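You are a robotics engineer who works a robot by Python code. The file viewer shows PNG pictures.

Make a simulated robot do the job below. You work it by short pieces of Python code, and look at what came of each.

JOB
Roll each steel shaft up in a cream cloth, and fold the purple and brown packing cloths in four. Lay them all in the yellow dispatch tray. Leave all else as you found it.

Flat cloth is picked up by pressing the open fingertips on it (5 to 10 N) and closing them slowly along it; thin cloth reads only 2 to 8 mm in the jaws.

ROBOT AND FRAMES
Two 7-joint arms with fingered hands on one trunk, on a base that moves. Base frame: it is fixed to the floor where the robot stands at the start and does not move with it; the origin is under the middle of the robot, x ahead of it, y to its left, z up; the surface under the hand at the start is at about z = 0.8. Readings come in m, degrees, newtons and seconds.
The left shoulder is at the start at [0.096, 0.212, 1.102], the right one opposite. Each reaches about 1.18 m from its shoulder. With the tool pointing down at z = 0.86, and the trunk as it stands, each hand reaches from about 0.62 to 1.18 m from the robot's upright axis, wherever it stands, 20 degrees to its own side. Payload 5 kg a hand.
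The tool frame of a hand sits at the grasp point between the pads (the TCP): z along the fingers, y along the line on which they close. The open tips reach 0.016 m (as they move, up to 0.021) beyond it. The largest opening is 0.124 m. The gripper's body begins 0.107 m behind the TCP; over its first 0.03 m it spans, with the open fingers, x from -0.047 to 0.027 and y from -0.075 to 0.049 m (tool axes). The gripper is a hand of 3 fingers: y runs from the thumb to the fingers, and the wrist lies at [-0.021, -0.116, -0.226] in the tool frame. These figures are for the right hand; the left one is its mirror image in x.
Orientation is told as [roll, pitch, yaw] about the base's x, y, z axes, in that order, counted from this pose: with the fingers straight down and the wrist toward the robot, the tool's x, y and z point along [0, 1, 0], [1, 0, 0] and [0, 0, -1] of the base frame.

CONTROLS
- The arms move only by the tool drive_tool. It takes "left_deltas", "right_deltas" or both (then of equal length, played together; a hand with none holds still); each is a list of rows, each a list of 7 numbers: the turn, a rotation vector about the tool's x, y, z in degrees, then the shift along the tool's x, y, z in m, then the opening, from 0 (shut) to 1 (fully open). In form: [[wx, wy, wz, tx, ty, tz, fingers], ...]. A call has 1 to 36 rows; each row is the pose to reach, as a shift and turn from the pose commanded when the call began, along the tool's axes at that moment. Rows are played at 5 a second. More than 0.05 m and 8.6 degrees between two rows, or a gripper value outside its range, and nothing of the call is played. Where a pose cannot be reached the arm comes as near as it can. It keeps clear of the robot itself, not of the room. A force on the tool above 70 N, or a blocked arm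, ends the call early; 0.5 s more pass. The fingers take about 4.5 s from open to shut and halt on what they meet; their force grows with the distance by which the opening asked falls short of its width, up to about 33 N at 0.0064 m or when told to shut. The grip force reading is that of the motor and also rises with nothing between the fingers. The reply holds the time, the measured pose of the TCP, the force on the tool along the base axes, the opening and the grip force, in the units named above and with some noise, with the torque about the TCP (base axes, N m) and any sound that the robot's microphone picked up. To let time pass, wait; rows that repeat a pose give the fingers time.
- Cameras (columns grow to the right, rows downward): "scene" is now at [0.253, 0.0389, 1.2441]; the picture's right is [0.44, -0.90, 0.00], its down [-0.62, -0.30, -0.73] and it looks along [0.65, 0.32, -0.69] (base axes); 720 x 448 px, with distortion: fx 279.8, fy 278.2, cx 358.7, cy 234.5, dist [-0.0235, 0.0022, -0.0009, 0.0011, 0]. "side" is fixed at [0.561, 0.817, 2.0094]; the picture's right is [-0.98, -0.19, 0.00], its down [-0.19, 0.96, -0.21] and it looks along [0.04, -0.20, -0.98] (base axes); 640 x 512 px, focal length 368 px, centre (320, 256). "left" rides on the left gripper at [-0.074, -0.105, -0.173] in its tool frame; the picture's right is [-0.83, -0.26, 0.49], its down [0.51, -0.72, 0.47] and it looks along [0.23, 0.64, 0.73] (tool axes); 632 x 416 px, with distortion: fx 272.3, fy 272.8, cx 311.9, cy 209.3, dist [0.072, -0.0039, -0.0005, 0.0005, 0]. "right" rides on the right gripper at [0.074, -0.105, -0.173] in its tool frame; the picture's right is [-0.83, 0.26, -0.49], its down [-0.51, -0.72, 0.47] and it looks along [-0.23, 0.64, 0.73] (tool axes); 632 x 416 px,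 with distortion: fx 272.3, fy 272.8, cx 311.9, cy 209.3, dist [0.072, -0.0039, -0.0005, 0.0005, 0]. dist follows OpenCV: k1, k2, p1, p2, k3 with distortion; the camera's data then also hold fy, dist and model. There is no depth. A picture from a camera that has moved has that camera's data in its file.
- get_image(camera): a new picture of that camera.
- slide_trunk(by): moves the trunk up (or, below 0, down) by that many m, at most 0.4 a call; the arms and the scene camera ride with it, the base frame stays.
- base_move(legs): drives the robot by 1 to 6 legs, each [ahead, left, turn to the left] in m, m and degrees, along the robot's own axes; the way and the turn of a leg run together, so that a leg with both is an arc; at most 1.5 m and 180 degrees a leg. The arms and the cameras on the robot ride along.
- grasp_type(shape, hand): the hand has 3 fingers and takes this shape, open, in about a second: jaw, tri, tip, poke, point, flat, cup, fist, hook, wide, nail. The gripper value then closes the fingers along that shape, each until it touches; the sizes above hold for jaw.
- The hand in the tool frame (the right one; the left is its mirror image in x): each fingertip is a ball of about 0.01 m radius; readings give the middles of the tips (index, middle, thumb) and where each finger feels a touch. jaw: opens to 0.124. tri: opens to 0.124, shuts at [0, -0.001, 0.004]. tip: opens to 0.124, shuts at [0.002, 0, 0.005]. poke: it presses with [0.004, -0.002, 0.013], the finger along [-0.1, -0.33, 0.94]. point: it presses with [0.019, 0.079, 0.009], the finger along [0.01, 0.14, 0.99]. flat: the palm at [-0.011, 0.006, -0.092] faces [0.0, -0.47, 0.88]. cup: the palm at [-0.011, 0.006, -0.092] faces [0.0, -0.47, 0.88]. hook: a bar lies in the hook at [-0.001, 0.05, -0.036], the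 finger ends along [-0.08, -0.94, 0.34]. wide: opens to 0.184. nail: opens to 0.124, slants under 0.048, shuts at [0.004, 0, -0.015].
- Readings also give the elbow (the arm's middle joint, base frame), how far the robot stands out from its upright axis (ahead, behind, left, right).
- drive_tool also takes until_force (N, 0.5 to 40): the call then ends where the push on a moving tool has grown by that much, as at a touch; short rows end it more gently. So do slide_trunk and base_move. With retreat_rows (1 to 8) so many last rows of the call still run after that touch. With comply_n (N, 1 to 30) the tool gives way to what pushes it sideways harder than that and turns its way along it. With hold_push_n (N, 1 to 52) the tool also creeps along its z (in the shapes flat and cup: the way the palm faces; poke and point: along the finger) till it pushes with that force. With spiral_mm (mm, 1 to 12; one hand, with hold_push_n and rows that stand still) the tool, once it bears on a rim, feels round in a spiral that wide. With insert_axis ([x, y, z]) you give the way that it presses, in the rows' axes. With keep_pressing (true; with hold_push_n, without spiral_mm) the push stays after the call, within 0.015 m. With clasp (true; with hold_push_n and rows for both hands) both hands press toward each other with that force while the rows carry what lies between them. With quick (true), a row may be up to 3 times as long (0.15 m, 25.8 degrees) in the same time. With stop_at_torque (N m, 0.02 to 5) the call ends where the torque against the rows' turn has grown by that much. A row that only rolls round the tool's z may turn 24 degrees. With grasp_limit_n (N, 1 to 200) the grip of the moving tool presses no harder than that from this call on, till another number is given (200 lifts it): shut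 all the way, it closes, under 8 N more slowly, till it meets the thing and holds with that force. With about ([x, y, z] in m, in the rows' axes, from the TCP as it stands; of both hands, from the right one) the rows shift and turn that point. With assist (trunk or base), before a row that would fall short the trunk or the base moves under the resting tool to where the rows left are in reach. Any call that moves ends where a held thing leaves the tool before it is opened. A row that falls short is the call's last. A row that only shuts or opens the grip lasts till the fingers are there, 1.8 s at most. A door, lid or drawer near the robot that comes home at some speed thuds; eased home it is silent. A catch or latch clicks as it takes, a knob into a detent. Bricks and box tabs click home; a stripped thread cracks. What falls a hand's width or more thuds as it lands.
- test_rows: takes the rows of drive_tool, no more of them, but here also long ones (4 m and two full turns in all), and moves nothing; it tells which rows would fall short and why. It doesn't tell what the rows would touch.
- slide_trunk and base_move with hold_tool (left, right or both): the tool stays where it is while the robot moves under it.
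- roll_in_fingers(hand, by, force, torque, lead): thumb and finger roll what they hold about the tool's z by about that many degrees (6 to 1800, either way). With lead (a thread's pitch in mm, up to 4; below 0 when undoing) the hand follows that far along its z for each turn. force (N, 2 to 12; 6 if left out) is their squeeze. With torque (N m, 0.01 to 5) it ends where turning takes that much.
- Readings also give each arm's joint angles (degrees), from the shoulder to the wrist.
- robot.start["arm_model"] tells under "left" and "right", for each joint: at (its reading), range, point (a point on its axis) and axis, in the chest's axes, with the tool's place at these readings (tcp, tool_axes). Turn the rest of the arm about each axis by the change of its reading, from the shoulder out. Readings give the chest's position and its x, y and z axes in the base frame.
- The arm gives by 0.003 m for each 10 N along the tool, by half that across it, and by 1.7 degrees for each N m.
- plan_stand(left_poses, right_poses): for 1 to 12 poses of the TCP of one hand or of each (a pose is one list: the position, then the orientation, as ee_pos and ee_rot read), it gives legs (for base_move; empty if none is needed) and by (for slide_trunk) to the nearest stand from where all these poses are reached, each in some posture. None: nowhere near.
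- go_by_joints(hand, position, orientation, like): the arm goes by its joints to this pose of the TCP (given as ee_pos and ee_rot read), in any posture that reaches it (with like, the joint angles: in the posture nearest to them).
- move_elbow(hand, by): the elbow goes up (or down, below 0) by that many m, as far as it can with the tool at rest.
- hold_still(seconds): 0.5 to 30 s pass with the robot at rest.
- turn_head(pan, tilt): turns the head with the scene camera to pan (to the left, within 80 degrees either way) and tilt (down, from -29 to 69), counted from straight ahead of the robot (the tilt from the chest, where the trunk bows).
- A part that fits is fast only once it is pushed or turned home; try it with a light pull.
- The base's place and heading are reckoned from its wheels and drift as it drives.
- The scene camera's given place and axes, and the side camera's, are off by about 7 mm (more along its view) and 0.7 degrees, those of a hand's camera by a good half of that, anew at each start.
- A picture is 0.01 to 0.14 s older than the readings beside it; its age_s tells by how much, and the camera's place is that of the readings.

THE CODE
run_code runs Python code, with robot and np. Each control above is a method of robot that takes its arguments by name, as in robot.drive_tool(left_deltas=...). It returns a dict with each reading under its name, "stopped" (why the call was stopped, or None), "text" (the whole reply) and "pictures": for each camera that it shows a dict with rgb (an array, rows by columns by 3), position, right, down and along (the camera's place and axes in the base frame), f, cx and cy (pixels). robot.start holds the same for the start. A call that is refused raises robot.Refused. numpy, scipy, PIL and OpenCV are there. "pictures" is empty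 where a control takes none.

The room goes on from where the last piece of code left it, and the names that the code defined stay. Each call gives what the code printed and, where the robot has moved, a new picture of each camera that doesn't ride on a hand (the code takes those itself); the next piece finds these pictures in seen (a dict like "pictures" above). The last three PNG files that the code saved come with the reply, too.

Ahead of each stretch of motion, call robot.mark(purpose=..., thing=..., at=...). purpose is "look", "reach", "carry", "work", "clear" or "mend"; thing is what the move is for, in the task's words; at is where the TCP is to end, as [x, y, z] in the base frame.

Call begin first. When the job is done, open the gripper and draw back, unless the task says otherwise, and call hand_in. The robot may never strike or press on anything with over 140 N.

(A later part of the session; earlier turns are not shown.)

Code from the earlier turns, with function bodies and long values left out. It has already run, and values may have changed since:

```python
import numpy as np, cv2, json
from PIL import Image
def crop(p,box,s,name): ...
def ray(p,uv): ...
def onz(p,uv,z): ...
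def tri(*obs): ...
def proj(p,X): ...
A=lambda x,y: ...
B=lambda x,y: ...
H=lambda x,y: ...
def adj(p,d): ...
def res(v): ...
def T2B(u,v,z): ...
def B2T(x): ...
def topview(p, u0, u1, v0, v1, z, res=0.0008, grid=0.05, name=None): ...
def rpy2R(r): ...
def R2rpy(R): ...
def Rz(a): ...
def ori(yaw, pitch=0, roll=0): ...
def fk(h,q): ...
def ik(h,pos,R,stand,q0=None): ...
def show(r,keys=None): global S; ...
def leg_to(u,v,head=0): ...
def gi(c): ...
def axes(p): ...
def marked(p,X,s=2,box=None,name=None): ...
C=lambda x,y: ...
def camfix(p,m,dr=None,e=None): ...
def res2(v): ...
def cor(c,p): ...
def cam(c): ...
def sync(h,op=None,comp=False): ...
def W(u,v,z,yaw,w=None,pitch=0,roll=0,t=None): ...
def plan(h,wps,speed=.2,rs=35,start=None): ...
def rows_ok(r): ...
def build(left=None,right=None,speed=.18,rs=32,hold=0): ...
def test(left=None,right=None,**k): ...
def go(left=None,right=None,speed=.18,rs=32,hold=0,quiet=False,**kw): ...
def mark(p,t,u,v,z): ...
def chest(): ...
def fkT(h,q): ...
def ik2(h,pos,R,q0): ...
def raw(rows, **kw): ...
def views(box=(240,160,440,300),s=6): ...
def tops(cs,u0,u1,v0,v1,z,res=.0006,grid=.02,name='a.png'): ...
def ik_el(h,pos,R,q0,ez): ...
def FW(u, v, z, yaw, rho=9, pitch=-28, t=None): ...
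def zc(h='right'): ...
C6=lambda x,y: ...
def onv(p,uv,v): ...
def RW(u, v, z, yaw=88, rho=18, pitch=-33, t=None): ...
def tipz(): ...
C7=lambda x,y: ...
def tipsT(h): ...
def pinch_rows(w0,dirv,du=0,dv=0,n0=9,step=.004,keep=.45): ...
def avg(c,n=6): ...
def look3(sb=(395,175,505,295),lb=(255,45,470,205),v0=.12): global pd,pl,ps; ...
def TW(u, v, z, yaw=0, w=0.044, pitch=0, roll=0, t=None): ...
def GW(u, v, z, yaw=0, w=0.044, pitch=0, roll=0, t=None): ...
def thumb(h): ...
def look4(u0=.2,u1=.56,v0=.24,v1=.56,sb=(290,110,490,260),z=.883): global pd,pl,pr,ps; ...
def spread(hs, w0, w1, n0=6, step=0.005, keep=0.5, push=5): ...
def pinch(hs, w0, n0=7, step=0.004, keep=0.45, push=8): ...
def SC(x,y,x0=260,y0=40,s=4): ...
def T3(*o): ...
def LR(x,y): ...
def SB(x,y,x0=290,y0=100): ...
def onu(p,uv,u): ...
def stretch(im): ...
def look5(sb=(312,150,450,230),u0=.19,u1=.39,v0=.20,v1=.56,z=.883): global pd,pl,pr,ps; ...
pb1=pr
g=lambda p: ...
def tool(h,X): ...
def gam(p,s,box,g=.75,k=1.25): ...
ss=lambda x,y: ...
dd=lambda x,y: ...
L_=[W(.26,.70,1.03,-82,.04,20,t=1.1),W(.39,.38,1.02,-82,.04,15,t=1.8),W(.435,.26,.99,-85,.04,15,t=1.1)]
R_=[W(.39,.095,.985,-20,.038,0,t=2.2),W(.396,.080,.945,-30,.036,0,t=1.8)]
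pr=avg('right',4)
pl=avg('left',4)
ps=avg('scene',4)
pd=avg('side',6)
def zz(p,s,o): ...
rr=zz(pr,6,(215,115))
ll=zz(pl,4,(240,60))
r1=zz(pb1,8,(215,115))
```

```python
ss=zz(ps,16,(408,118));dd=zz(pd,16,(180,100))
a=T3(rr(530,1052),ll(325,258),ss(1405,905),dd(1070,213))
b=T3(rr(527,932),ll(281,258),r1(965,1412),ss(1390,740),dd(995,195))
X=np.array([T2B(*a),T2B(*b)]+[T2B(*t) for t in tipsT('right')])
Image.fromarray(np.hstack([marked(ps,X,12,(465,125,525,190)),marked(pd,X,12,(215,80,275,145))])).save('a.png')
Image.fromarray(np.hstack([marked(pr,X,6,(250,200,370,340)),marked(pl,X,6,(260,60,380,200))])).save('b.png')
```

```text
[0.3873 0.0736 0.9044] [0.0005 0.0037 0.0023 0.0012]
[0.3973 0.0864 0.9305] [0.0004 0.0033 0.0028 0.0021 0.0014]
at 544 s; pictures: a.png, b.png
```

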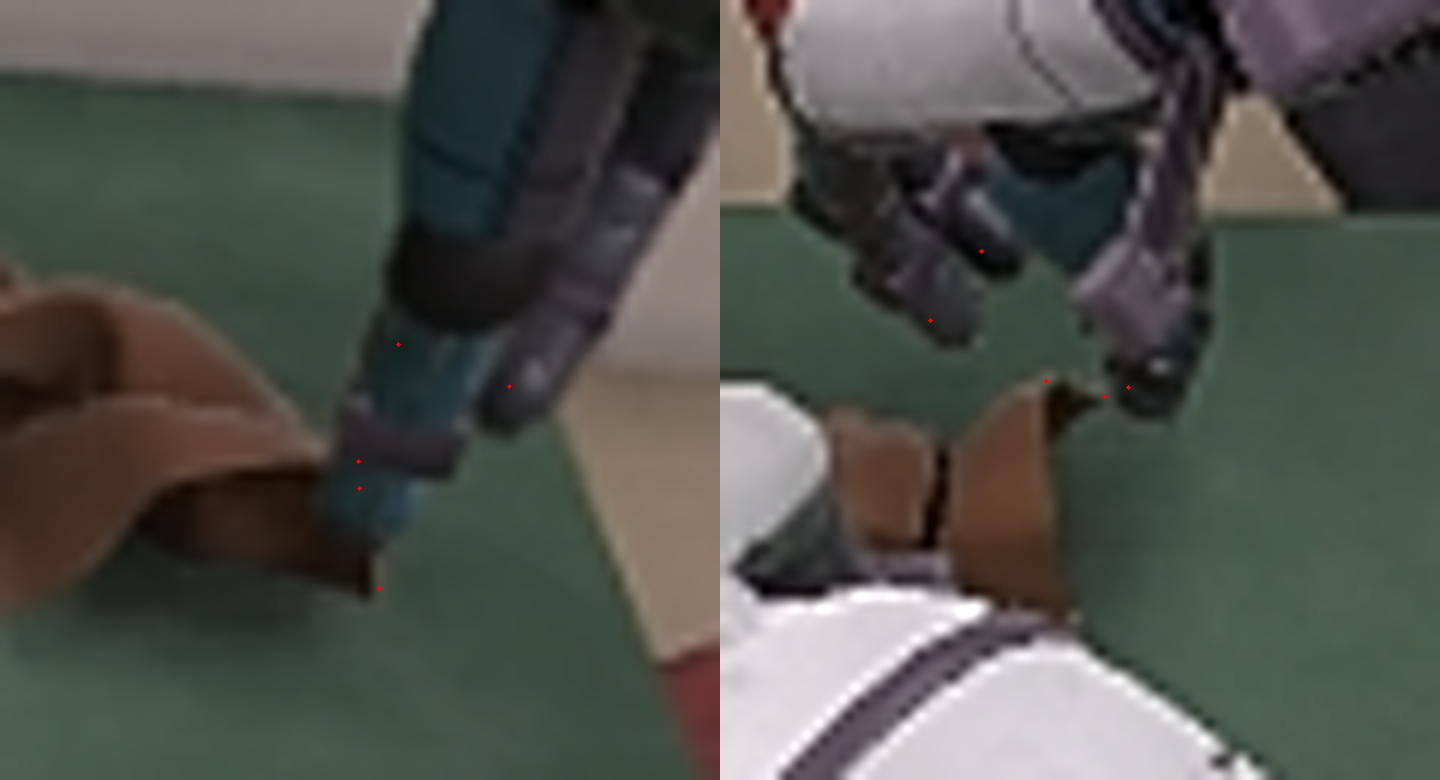

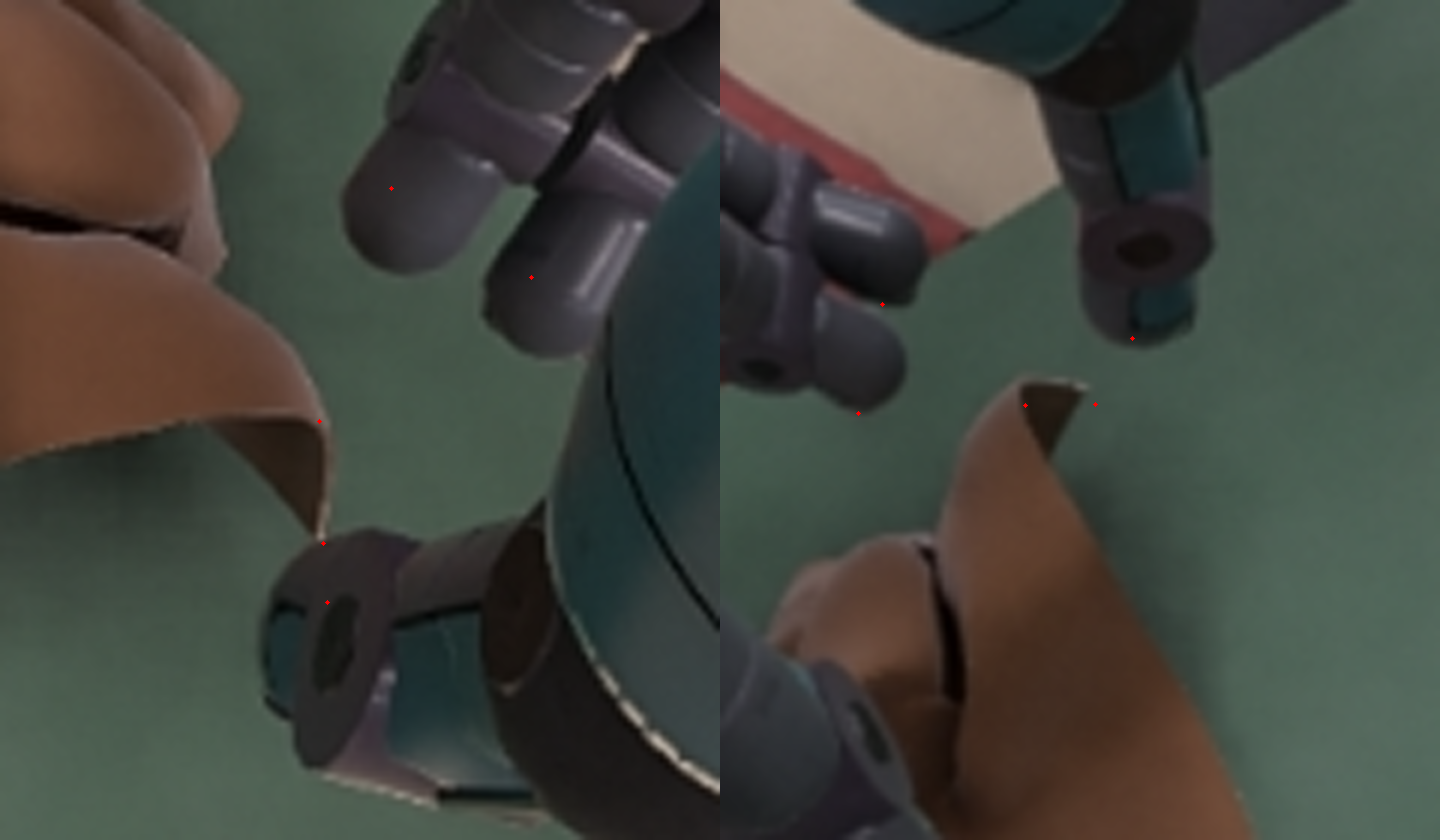

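```python
go(right=[W(.3965,.083,.914,-30,.036,0,t=.9),W(.3965,.083,.914,-30,0,0,t=1.5)],hold=3)
print(tipsT('right'))
pr=avg('right',4);pl=avg('left',4);ps=avg('scene',4)
Image.fromarray(np.hstack([gam(pr,6,(220,170,370,340)),gam(pl,6,(250,70,400,240))])).save('a.png')
Image.fromarray(gam(ps,12,(408,110,525,195))).save('b.png')
```

```text
t 548.7 stopped: None
left T [0.4328 0.2593 0.9926] rot [ -0.6     14.7    -85.2202] F [0.8, -1.1, -0.3] w 0.0376 gf 0.0 q [105.5, -0.8, -61.2, 43.1, 77.5, -85.8, -46.0] el [0.0885 0.5591 1.1751]
right T [0.3984 0.0841 0.9138] rot [  0.       0.4    -28.2202] F [-0.2, 0.8, 0.0] w 0.004 gf 33.1 q [84.7, 44.9, -57.1, 94.0, 34.4, -86.3, 67.4] el [-0.0633 -0.143   1.075 ]
   left_mean force [0.86, -1.06, -0.31]
   right_mean force [-0.16, 0.58, -0.04]
   right joints allow a turn about the tool's z of [60.0, -210.0]
[[0.4113 0.085  0.91  ]
 [0.396  0.0675 0.9118]
 [0.3956 0.0864 0.9125]]
at 549 s; pictures: scene, side, a.png, b.png
```

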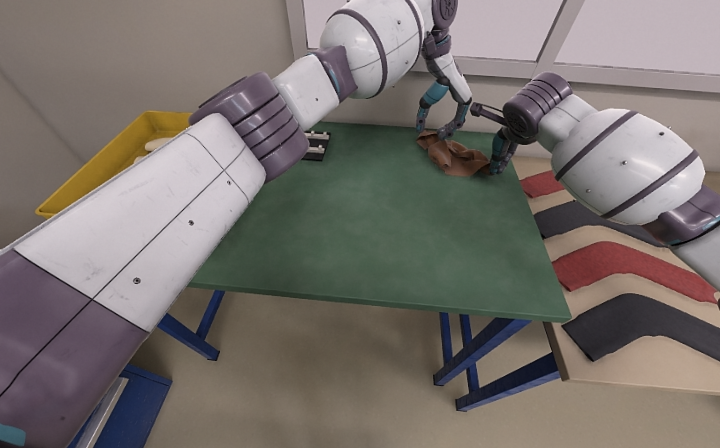

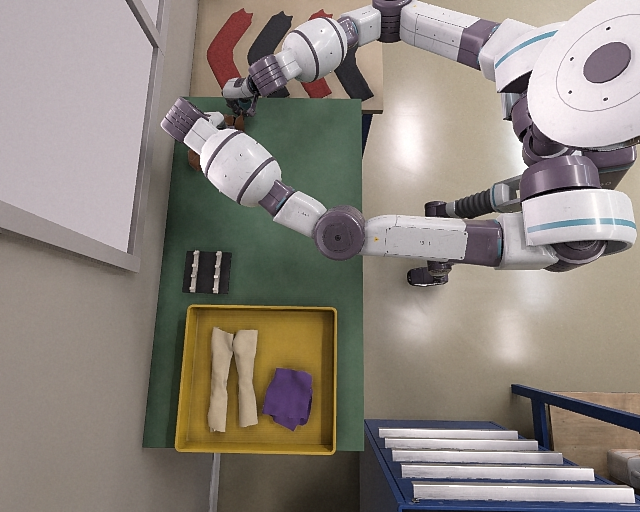

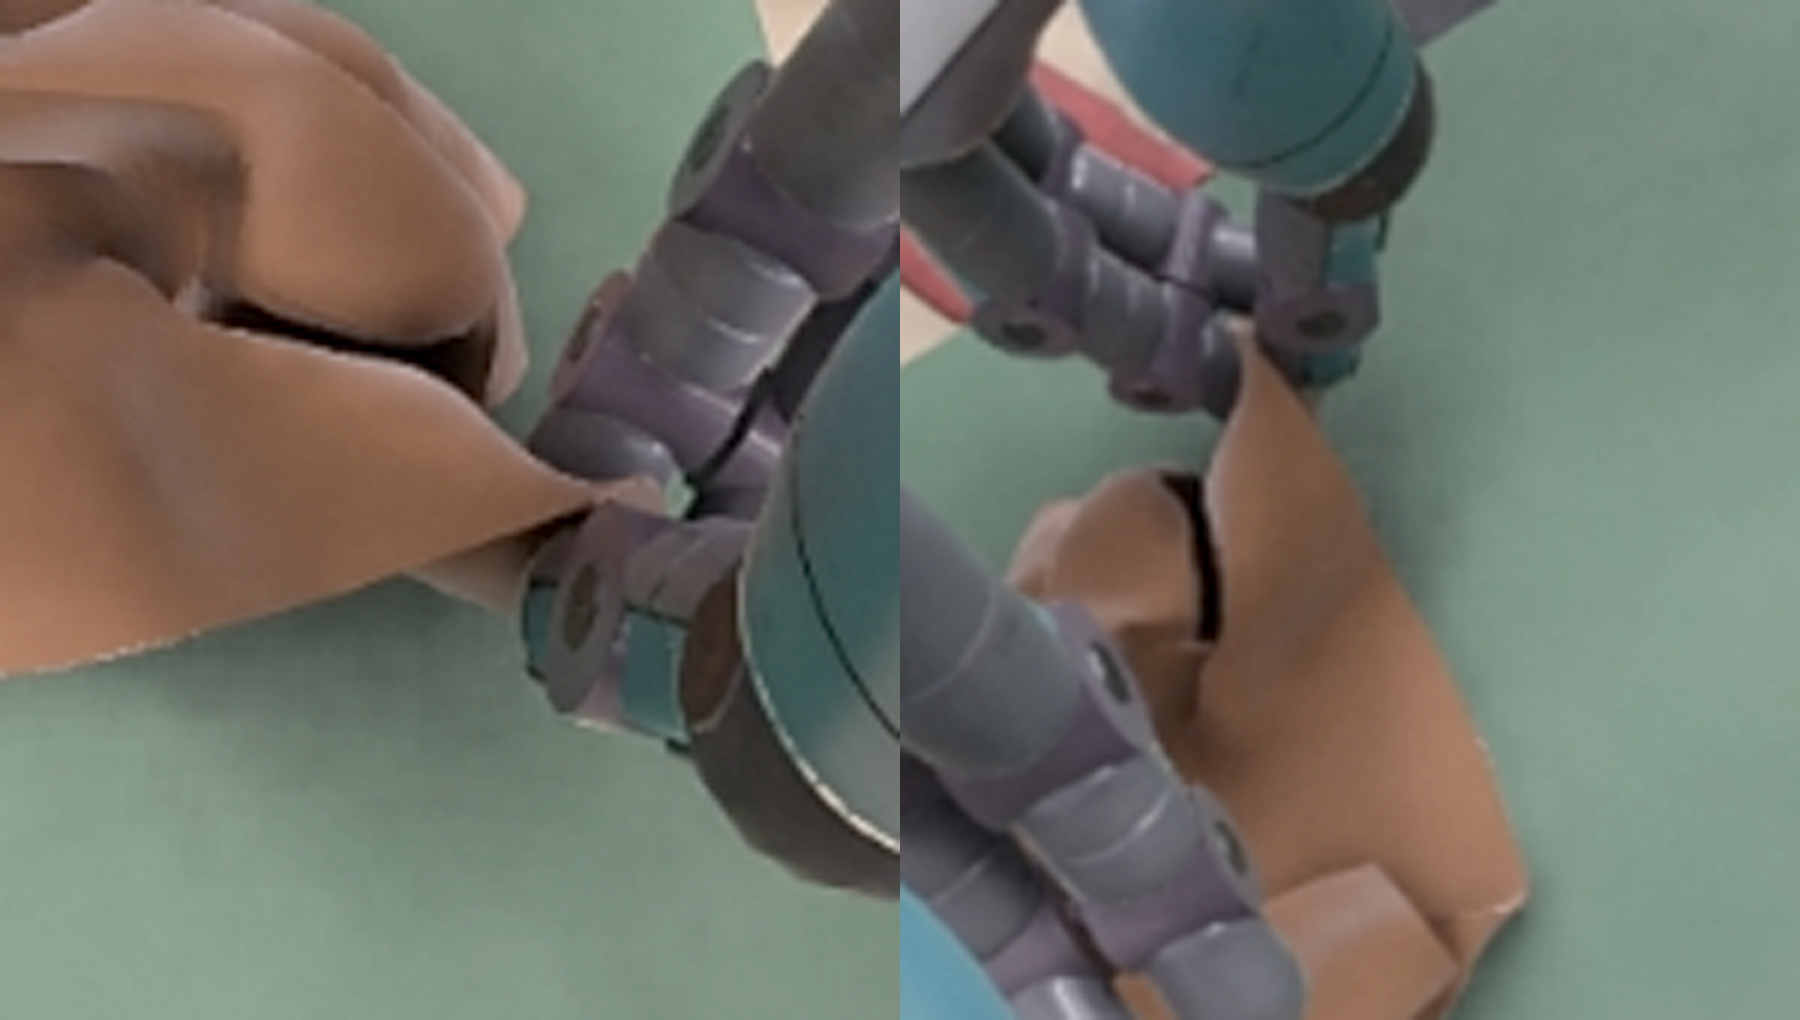

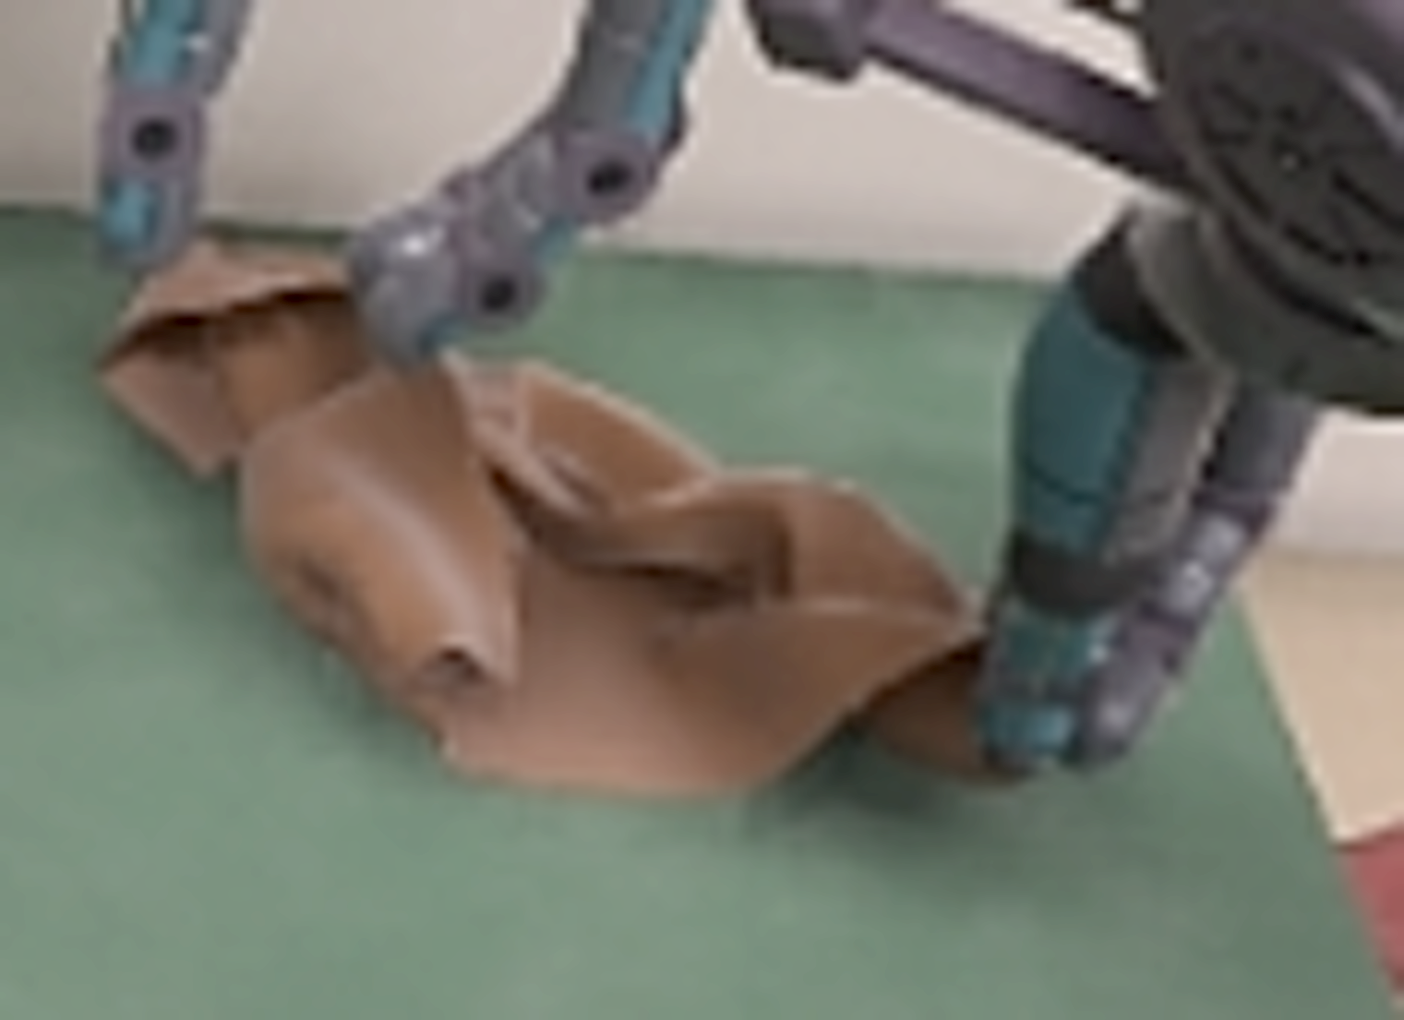

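```python
ll=zz(pl,4,(240,60))
for z in(.892,.897,.902):print(z,B2T(onz(*ll(360,615),z)),B2T(onz(*ll(410,688),z)),B2T(onz(*ll(285,640),z)))
for yaw in(-80,-65,-50):
  for pitch in(15,25,35):
    print(yaw,pitch,end=' ');rows,_=build([GW(.44,.168,.896,yaw,.036,pitch)],None);print(robot.test_rows(left_deltas=rows['left'].tolist())['text'].split('\n')[0][:150])
Image.fromarray(np.hstack([stretch(topview(p,.37,.53,.12,.28,.90,.16/700,.01)) for p in(pl,pb1)])).save('c.png')
```

```text
0.892 [0.4216 0.1817 0.892 ] [0.4155 0.2091 0.892 ] [0.4464 0.1784 0.892 ]
0.897 [0.4204 0.1839 0.897 ] [0.4145 0.2108 0.897 ] [0.4449 0.1805 0.897 ]
0.902 [0.4193 0.186  0.902 ] [0.4135 0.2124 0.902 ] [0.4434 0.1827 0.902 ]
-80 15 every row is in reach
-80 25 left hand would fall short: row 3 (row 3: the arm is stretched; short by 0.01 m and 1.0 degrees; the last pose is in reach with the trunk moved by -0.
-80 35 left hand would fall short: row 3, 4 (row 3: the arm is stretched; short by 0.014 m and 3.0 degrees; the last pose is in reach with the trunk moved by
-65 15 every row is in reach
-65 25 every row is in reach
-65 35 left hand would fall short: row 4, 5 (row 4: the arm is stretched; short by 0.016 m and 4.0 degrees; the last pose is in reach with the trunk moved by
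-50 15 every row is in reach
-50 25 every row is in reach
-50 35 left hand would fall short: row 5, 6, 7 (row 5: the arm is stretched; short by 0.005 m and 2.0 degrees; the last pose is in reach with the trunk moved
at 549 s; pictures: scene, side, c.png
```

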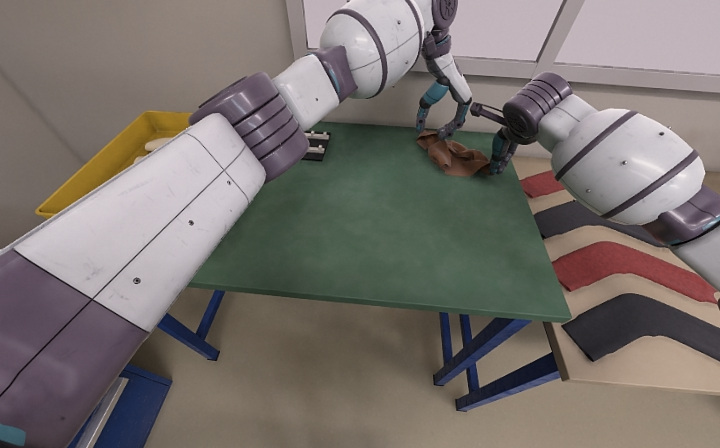

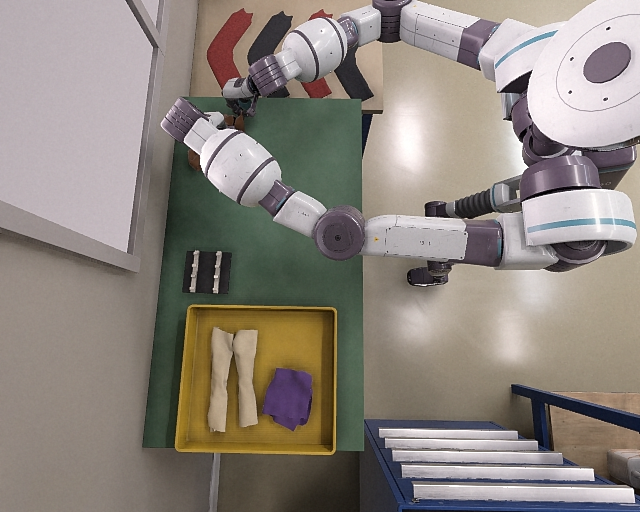

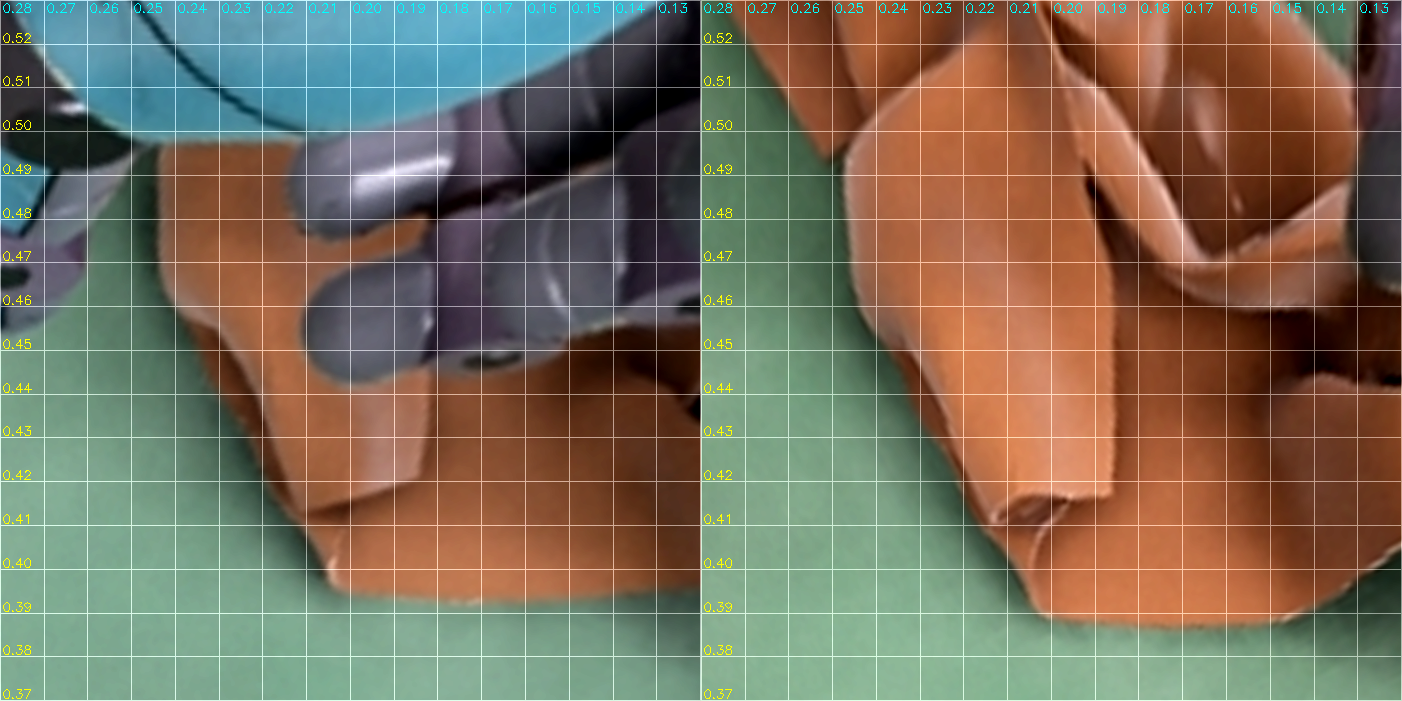

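```python
mark('reach','brown packing cloth',.44,.198,.908)
R_=[W(.3965,.082,.913,-18,0,0,28,t=1.4),W(.3965,.082,.913,-18,0,0,28,t=1.0)]
L_=[GW(.438,.19,.965,-78,.04,18,t=1.3),GW(.433,.162,.922,-72,.04,22,t=1.1)]
test(left=L_+[GW(.433,.162,.894,-72,.04,22),GW(.442,.19,.902,-72,0,22)],right=R_+R_)
go(left=L_,right=R_,hold=1)
print(tipsT('left'))
pr=avg('right',4);pl=avg('left',4);ps=avg('scene',4)
Image.fromarray(gam(pl,8,(250,170,400,350))).save('a.png')
Image.fromarray(gam(ps,12,(408,110,525,195))).save('b.png')
Image.fromarray(gam(pr,3.5,(0,60,400,400))).save('c.png')
```

```text
24 rows: every row is in reach
left fingertips at the last pose, as now bent (base frame): [[0.973, 0.246, 0.898], [0.993, 0.258, 0.898], [0.955, 0.299, 0.921]]
right fingertips at the last pose, as now bent (base frame): [[0.962, 0.162, 0.913], [0.955, 0.143, 0.904], [0.947, 0.156, 0.912]]
t 551.7 stopped: None
left T [0.4223 0.1854 0.9418] rot [ -0.4     21.7    -72.1202] F [1.0, -1.1, -0.2] w 0.0376 gf 0.2 q [110.6, -10.6, -82.3, 30.6, 87.9, -76.7, -32.5] el [0.0783 0.4746 1.205 ]
right T [0.3986 0.0827 0.9132] rot [ 27.8     -0.1    -16.3202] F [0.4, 0.8, -0.1] w 0.0 gf 32.6 q [72.9, 54.0, -46.3, 95.2, 53.4, -54.3, 59.8] el [-0.1426 -0.1992  1.0567]
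   left joints allow a turn about the tool's z of [0.0, -100.0]
   right joints allow a turn about the tool's z of [140.0, -190.0]
[[0.4211 0.1583 0.926 ]
 [0.4455 0.1656 0.9262]
 [0.4134 0.2132 0.949 ]]
at 552 s; pictures: scene, side, a.png, b.png, c.png
```

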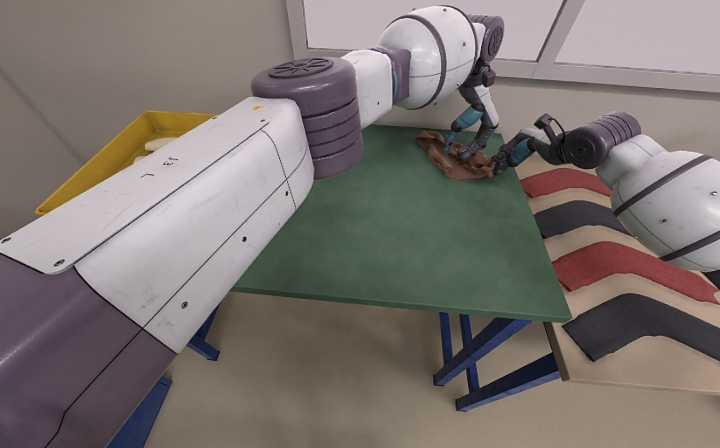

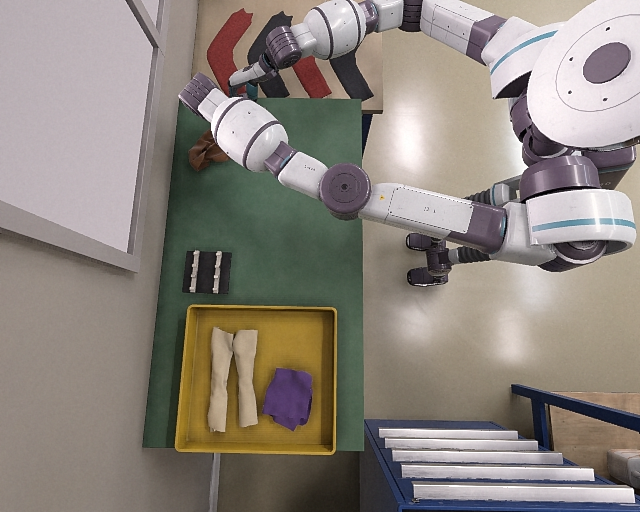

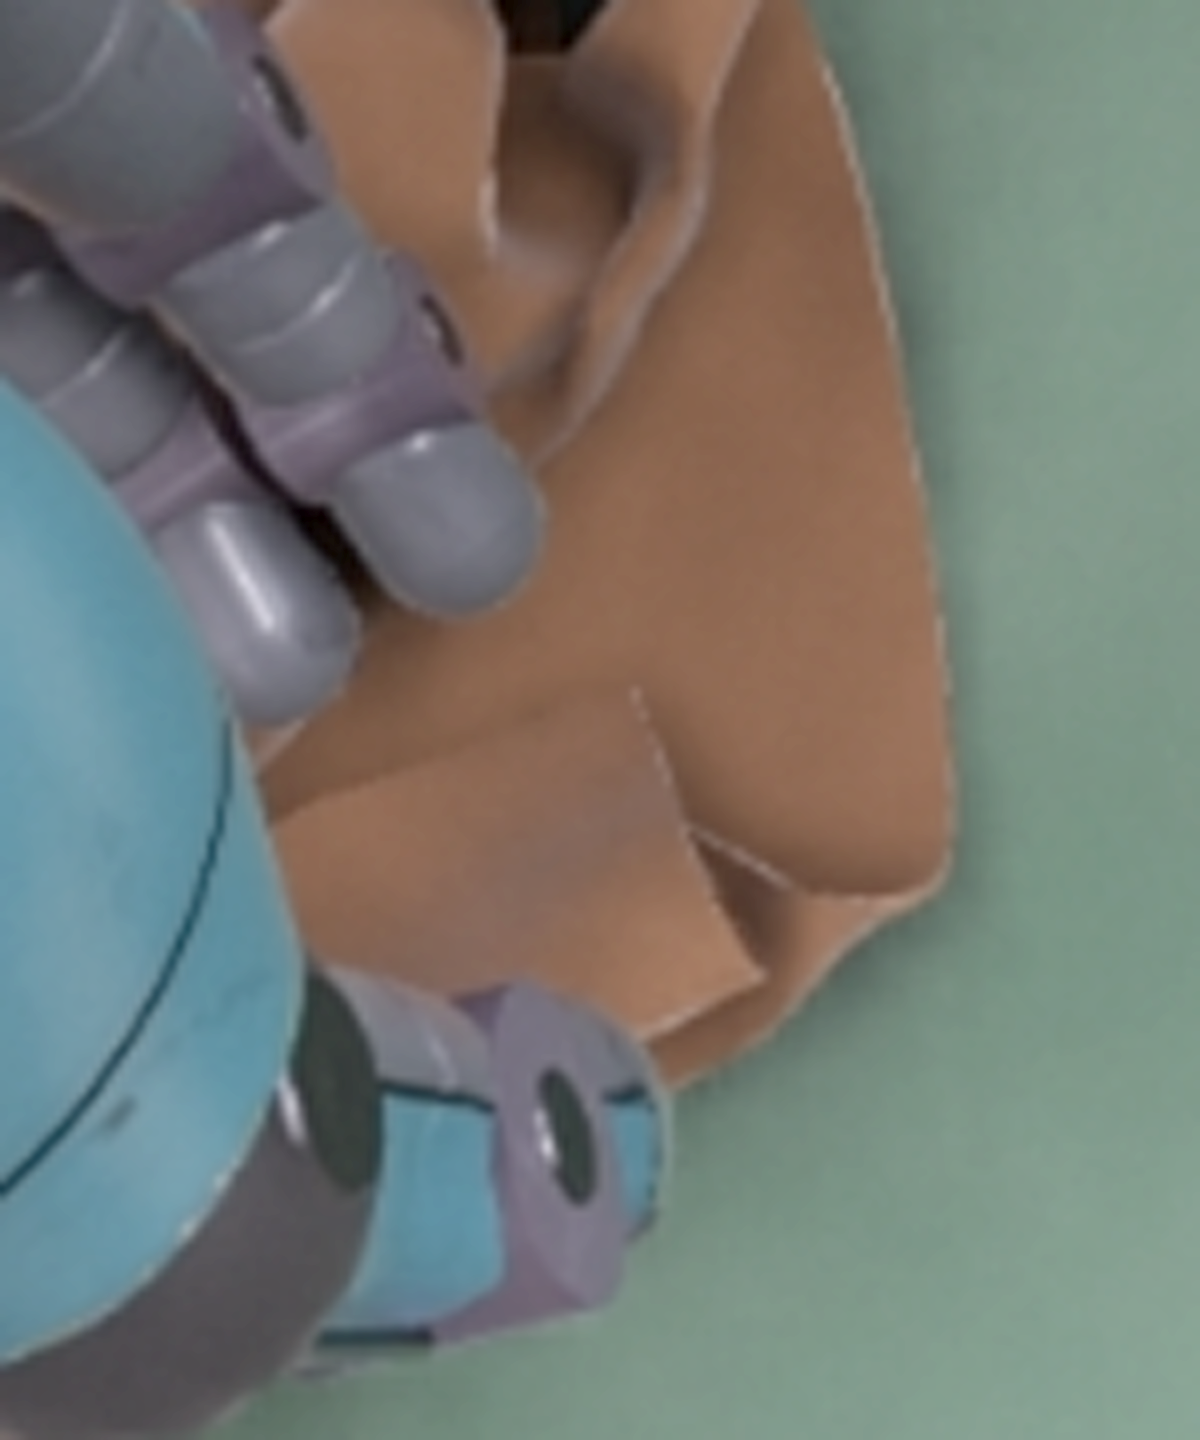

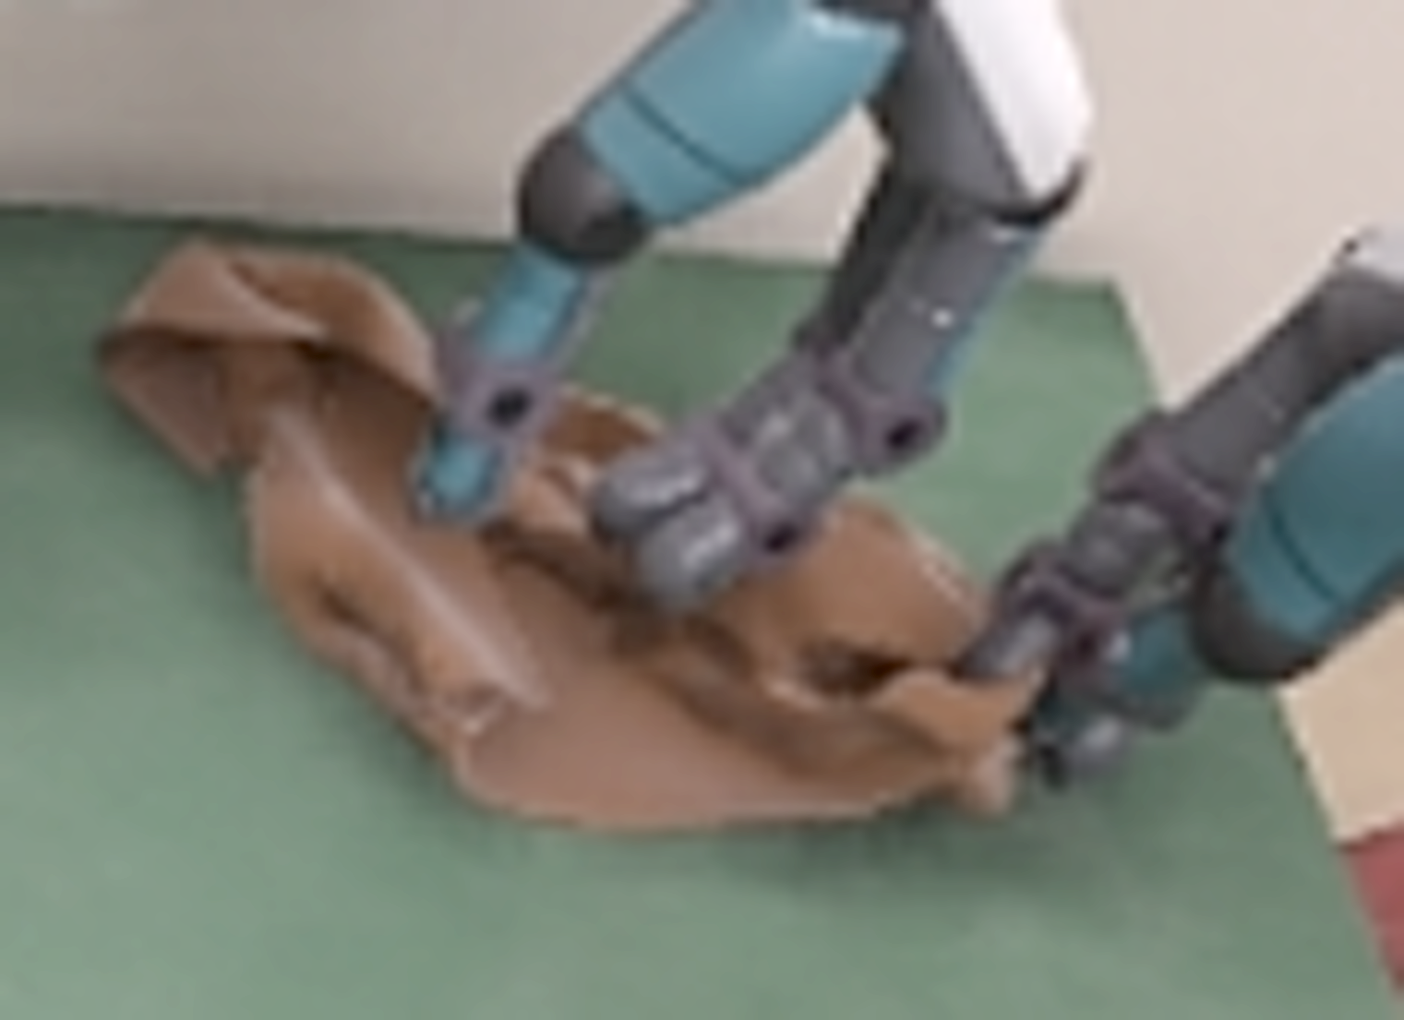

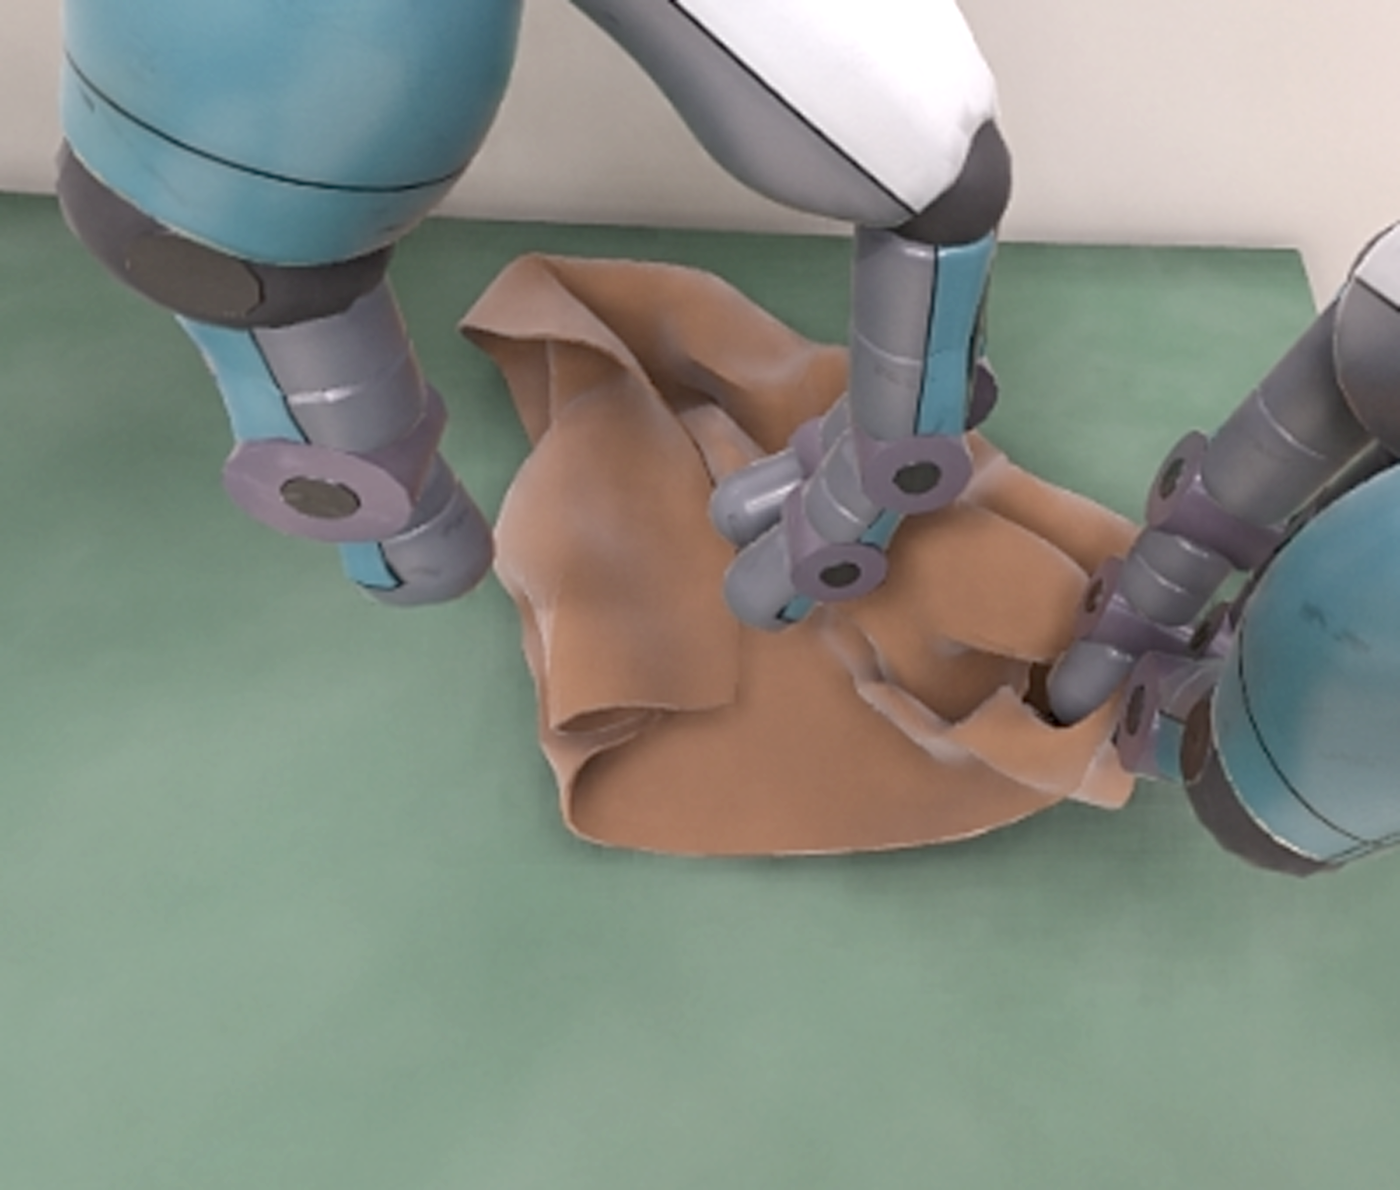

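```python
pr=avg('right',6);pl=avg('left',6);ps=avg('scene',6)
print(tipsT('right'))
Image.fromarray(gam(pr,10,(220,200,370,320))).save('a.png')
Image.fromarray(gam(pl,6,(230,40,430,230))).save('b.png')
Image.fromarray(gam(ps,20,(460,145,520,190))).save('c.png')
```

```text
[[0.4062 0.0906 0.9153]
 [0.4012 0.0671 0.9034]
 [0.4023 0.0769 0.9126]]
at 552 s; pictures: a.png, b.png, c.png
```

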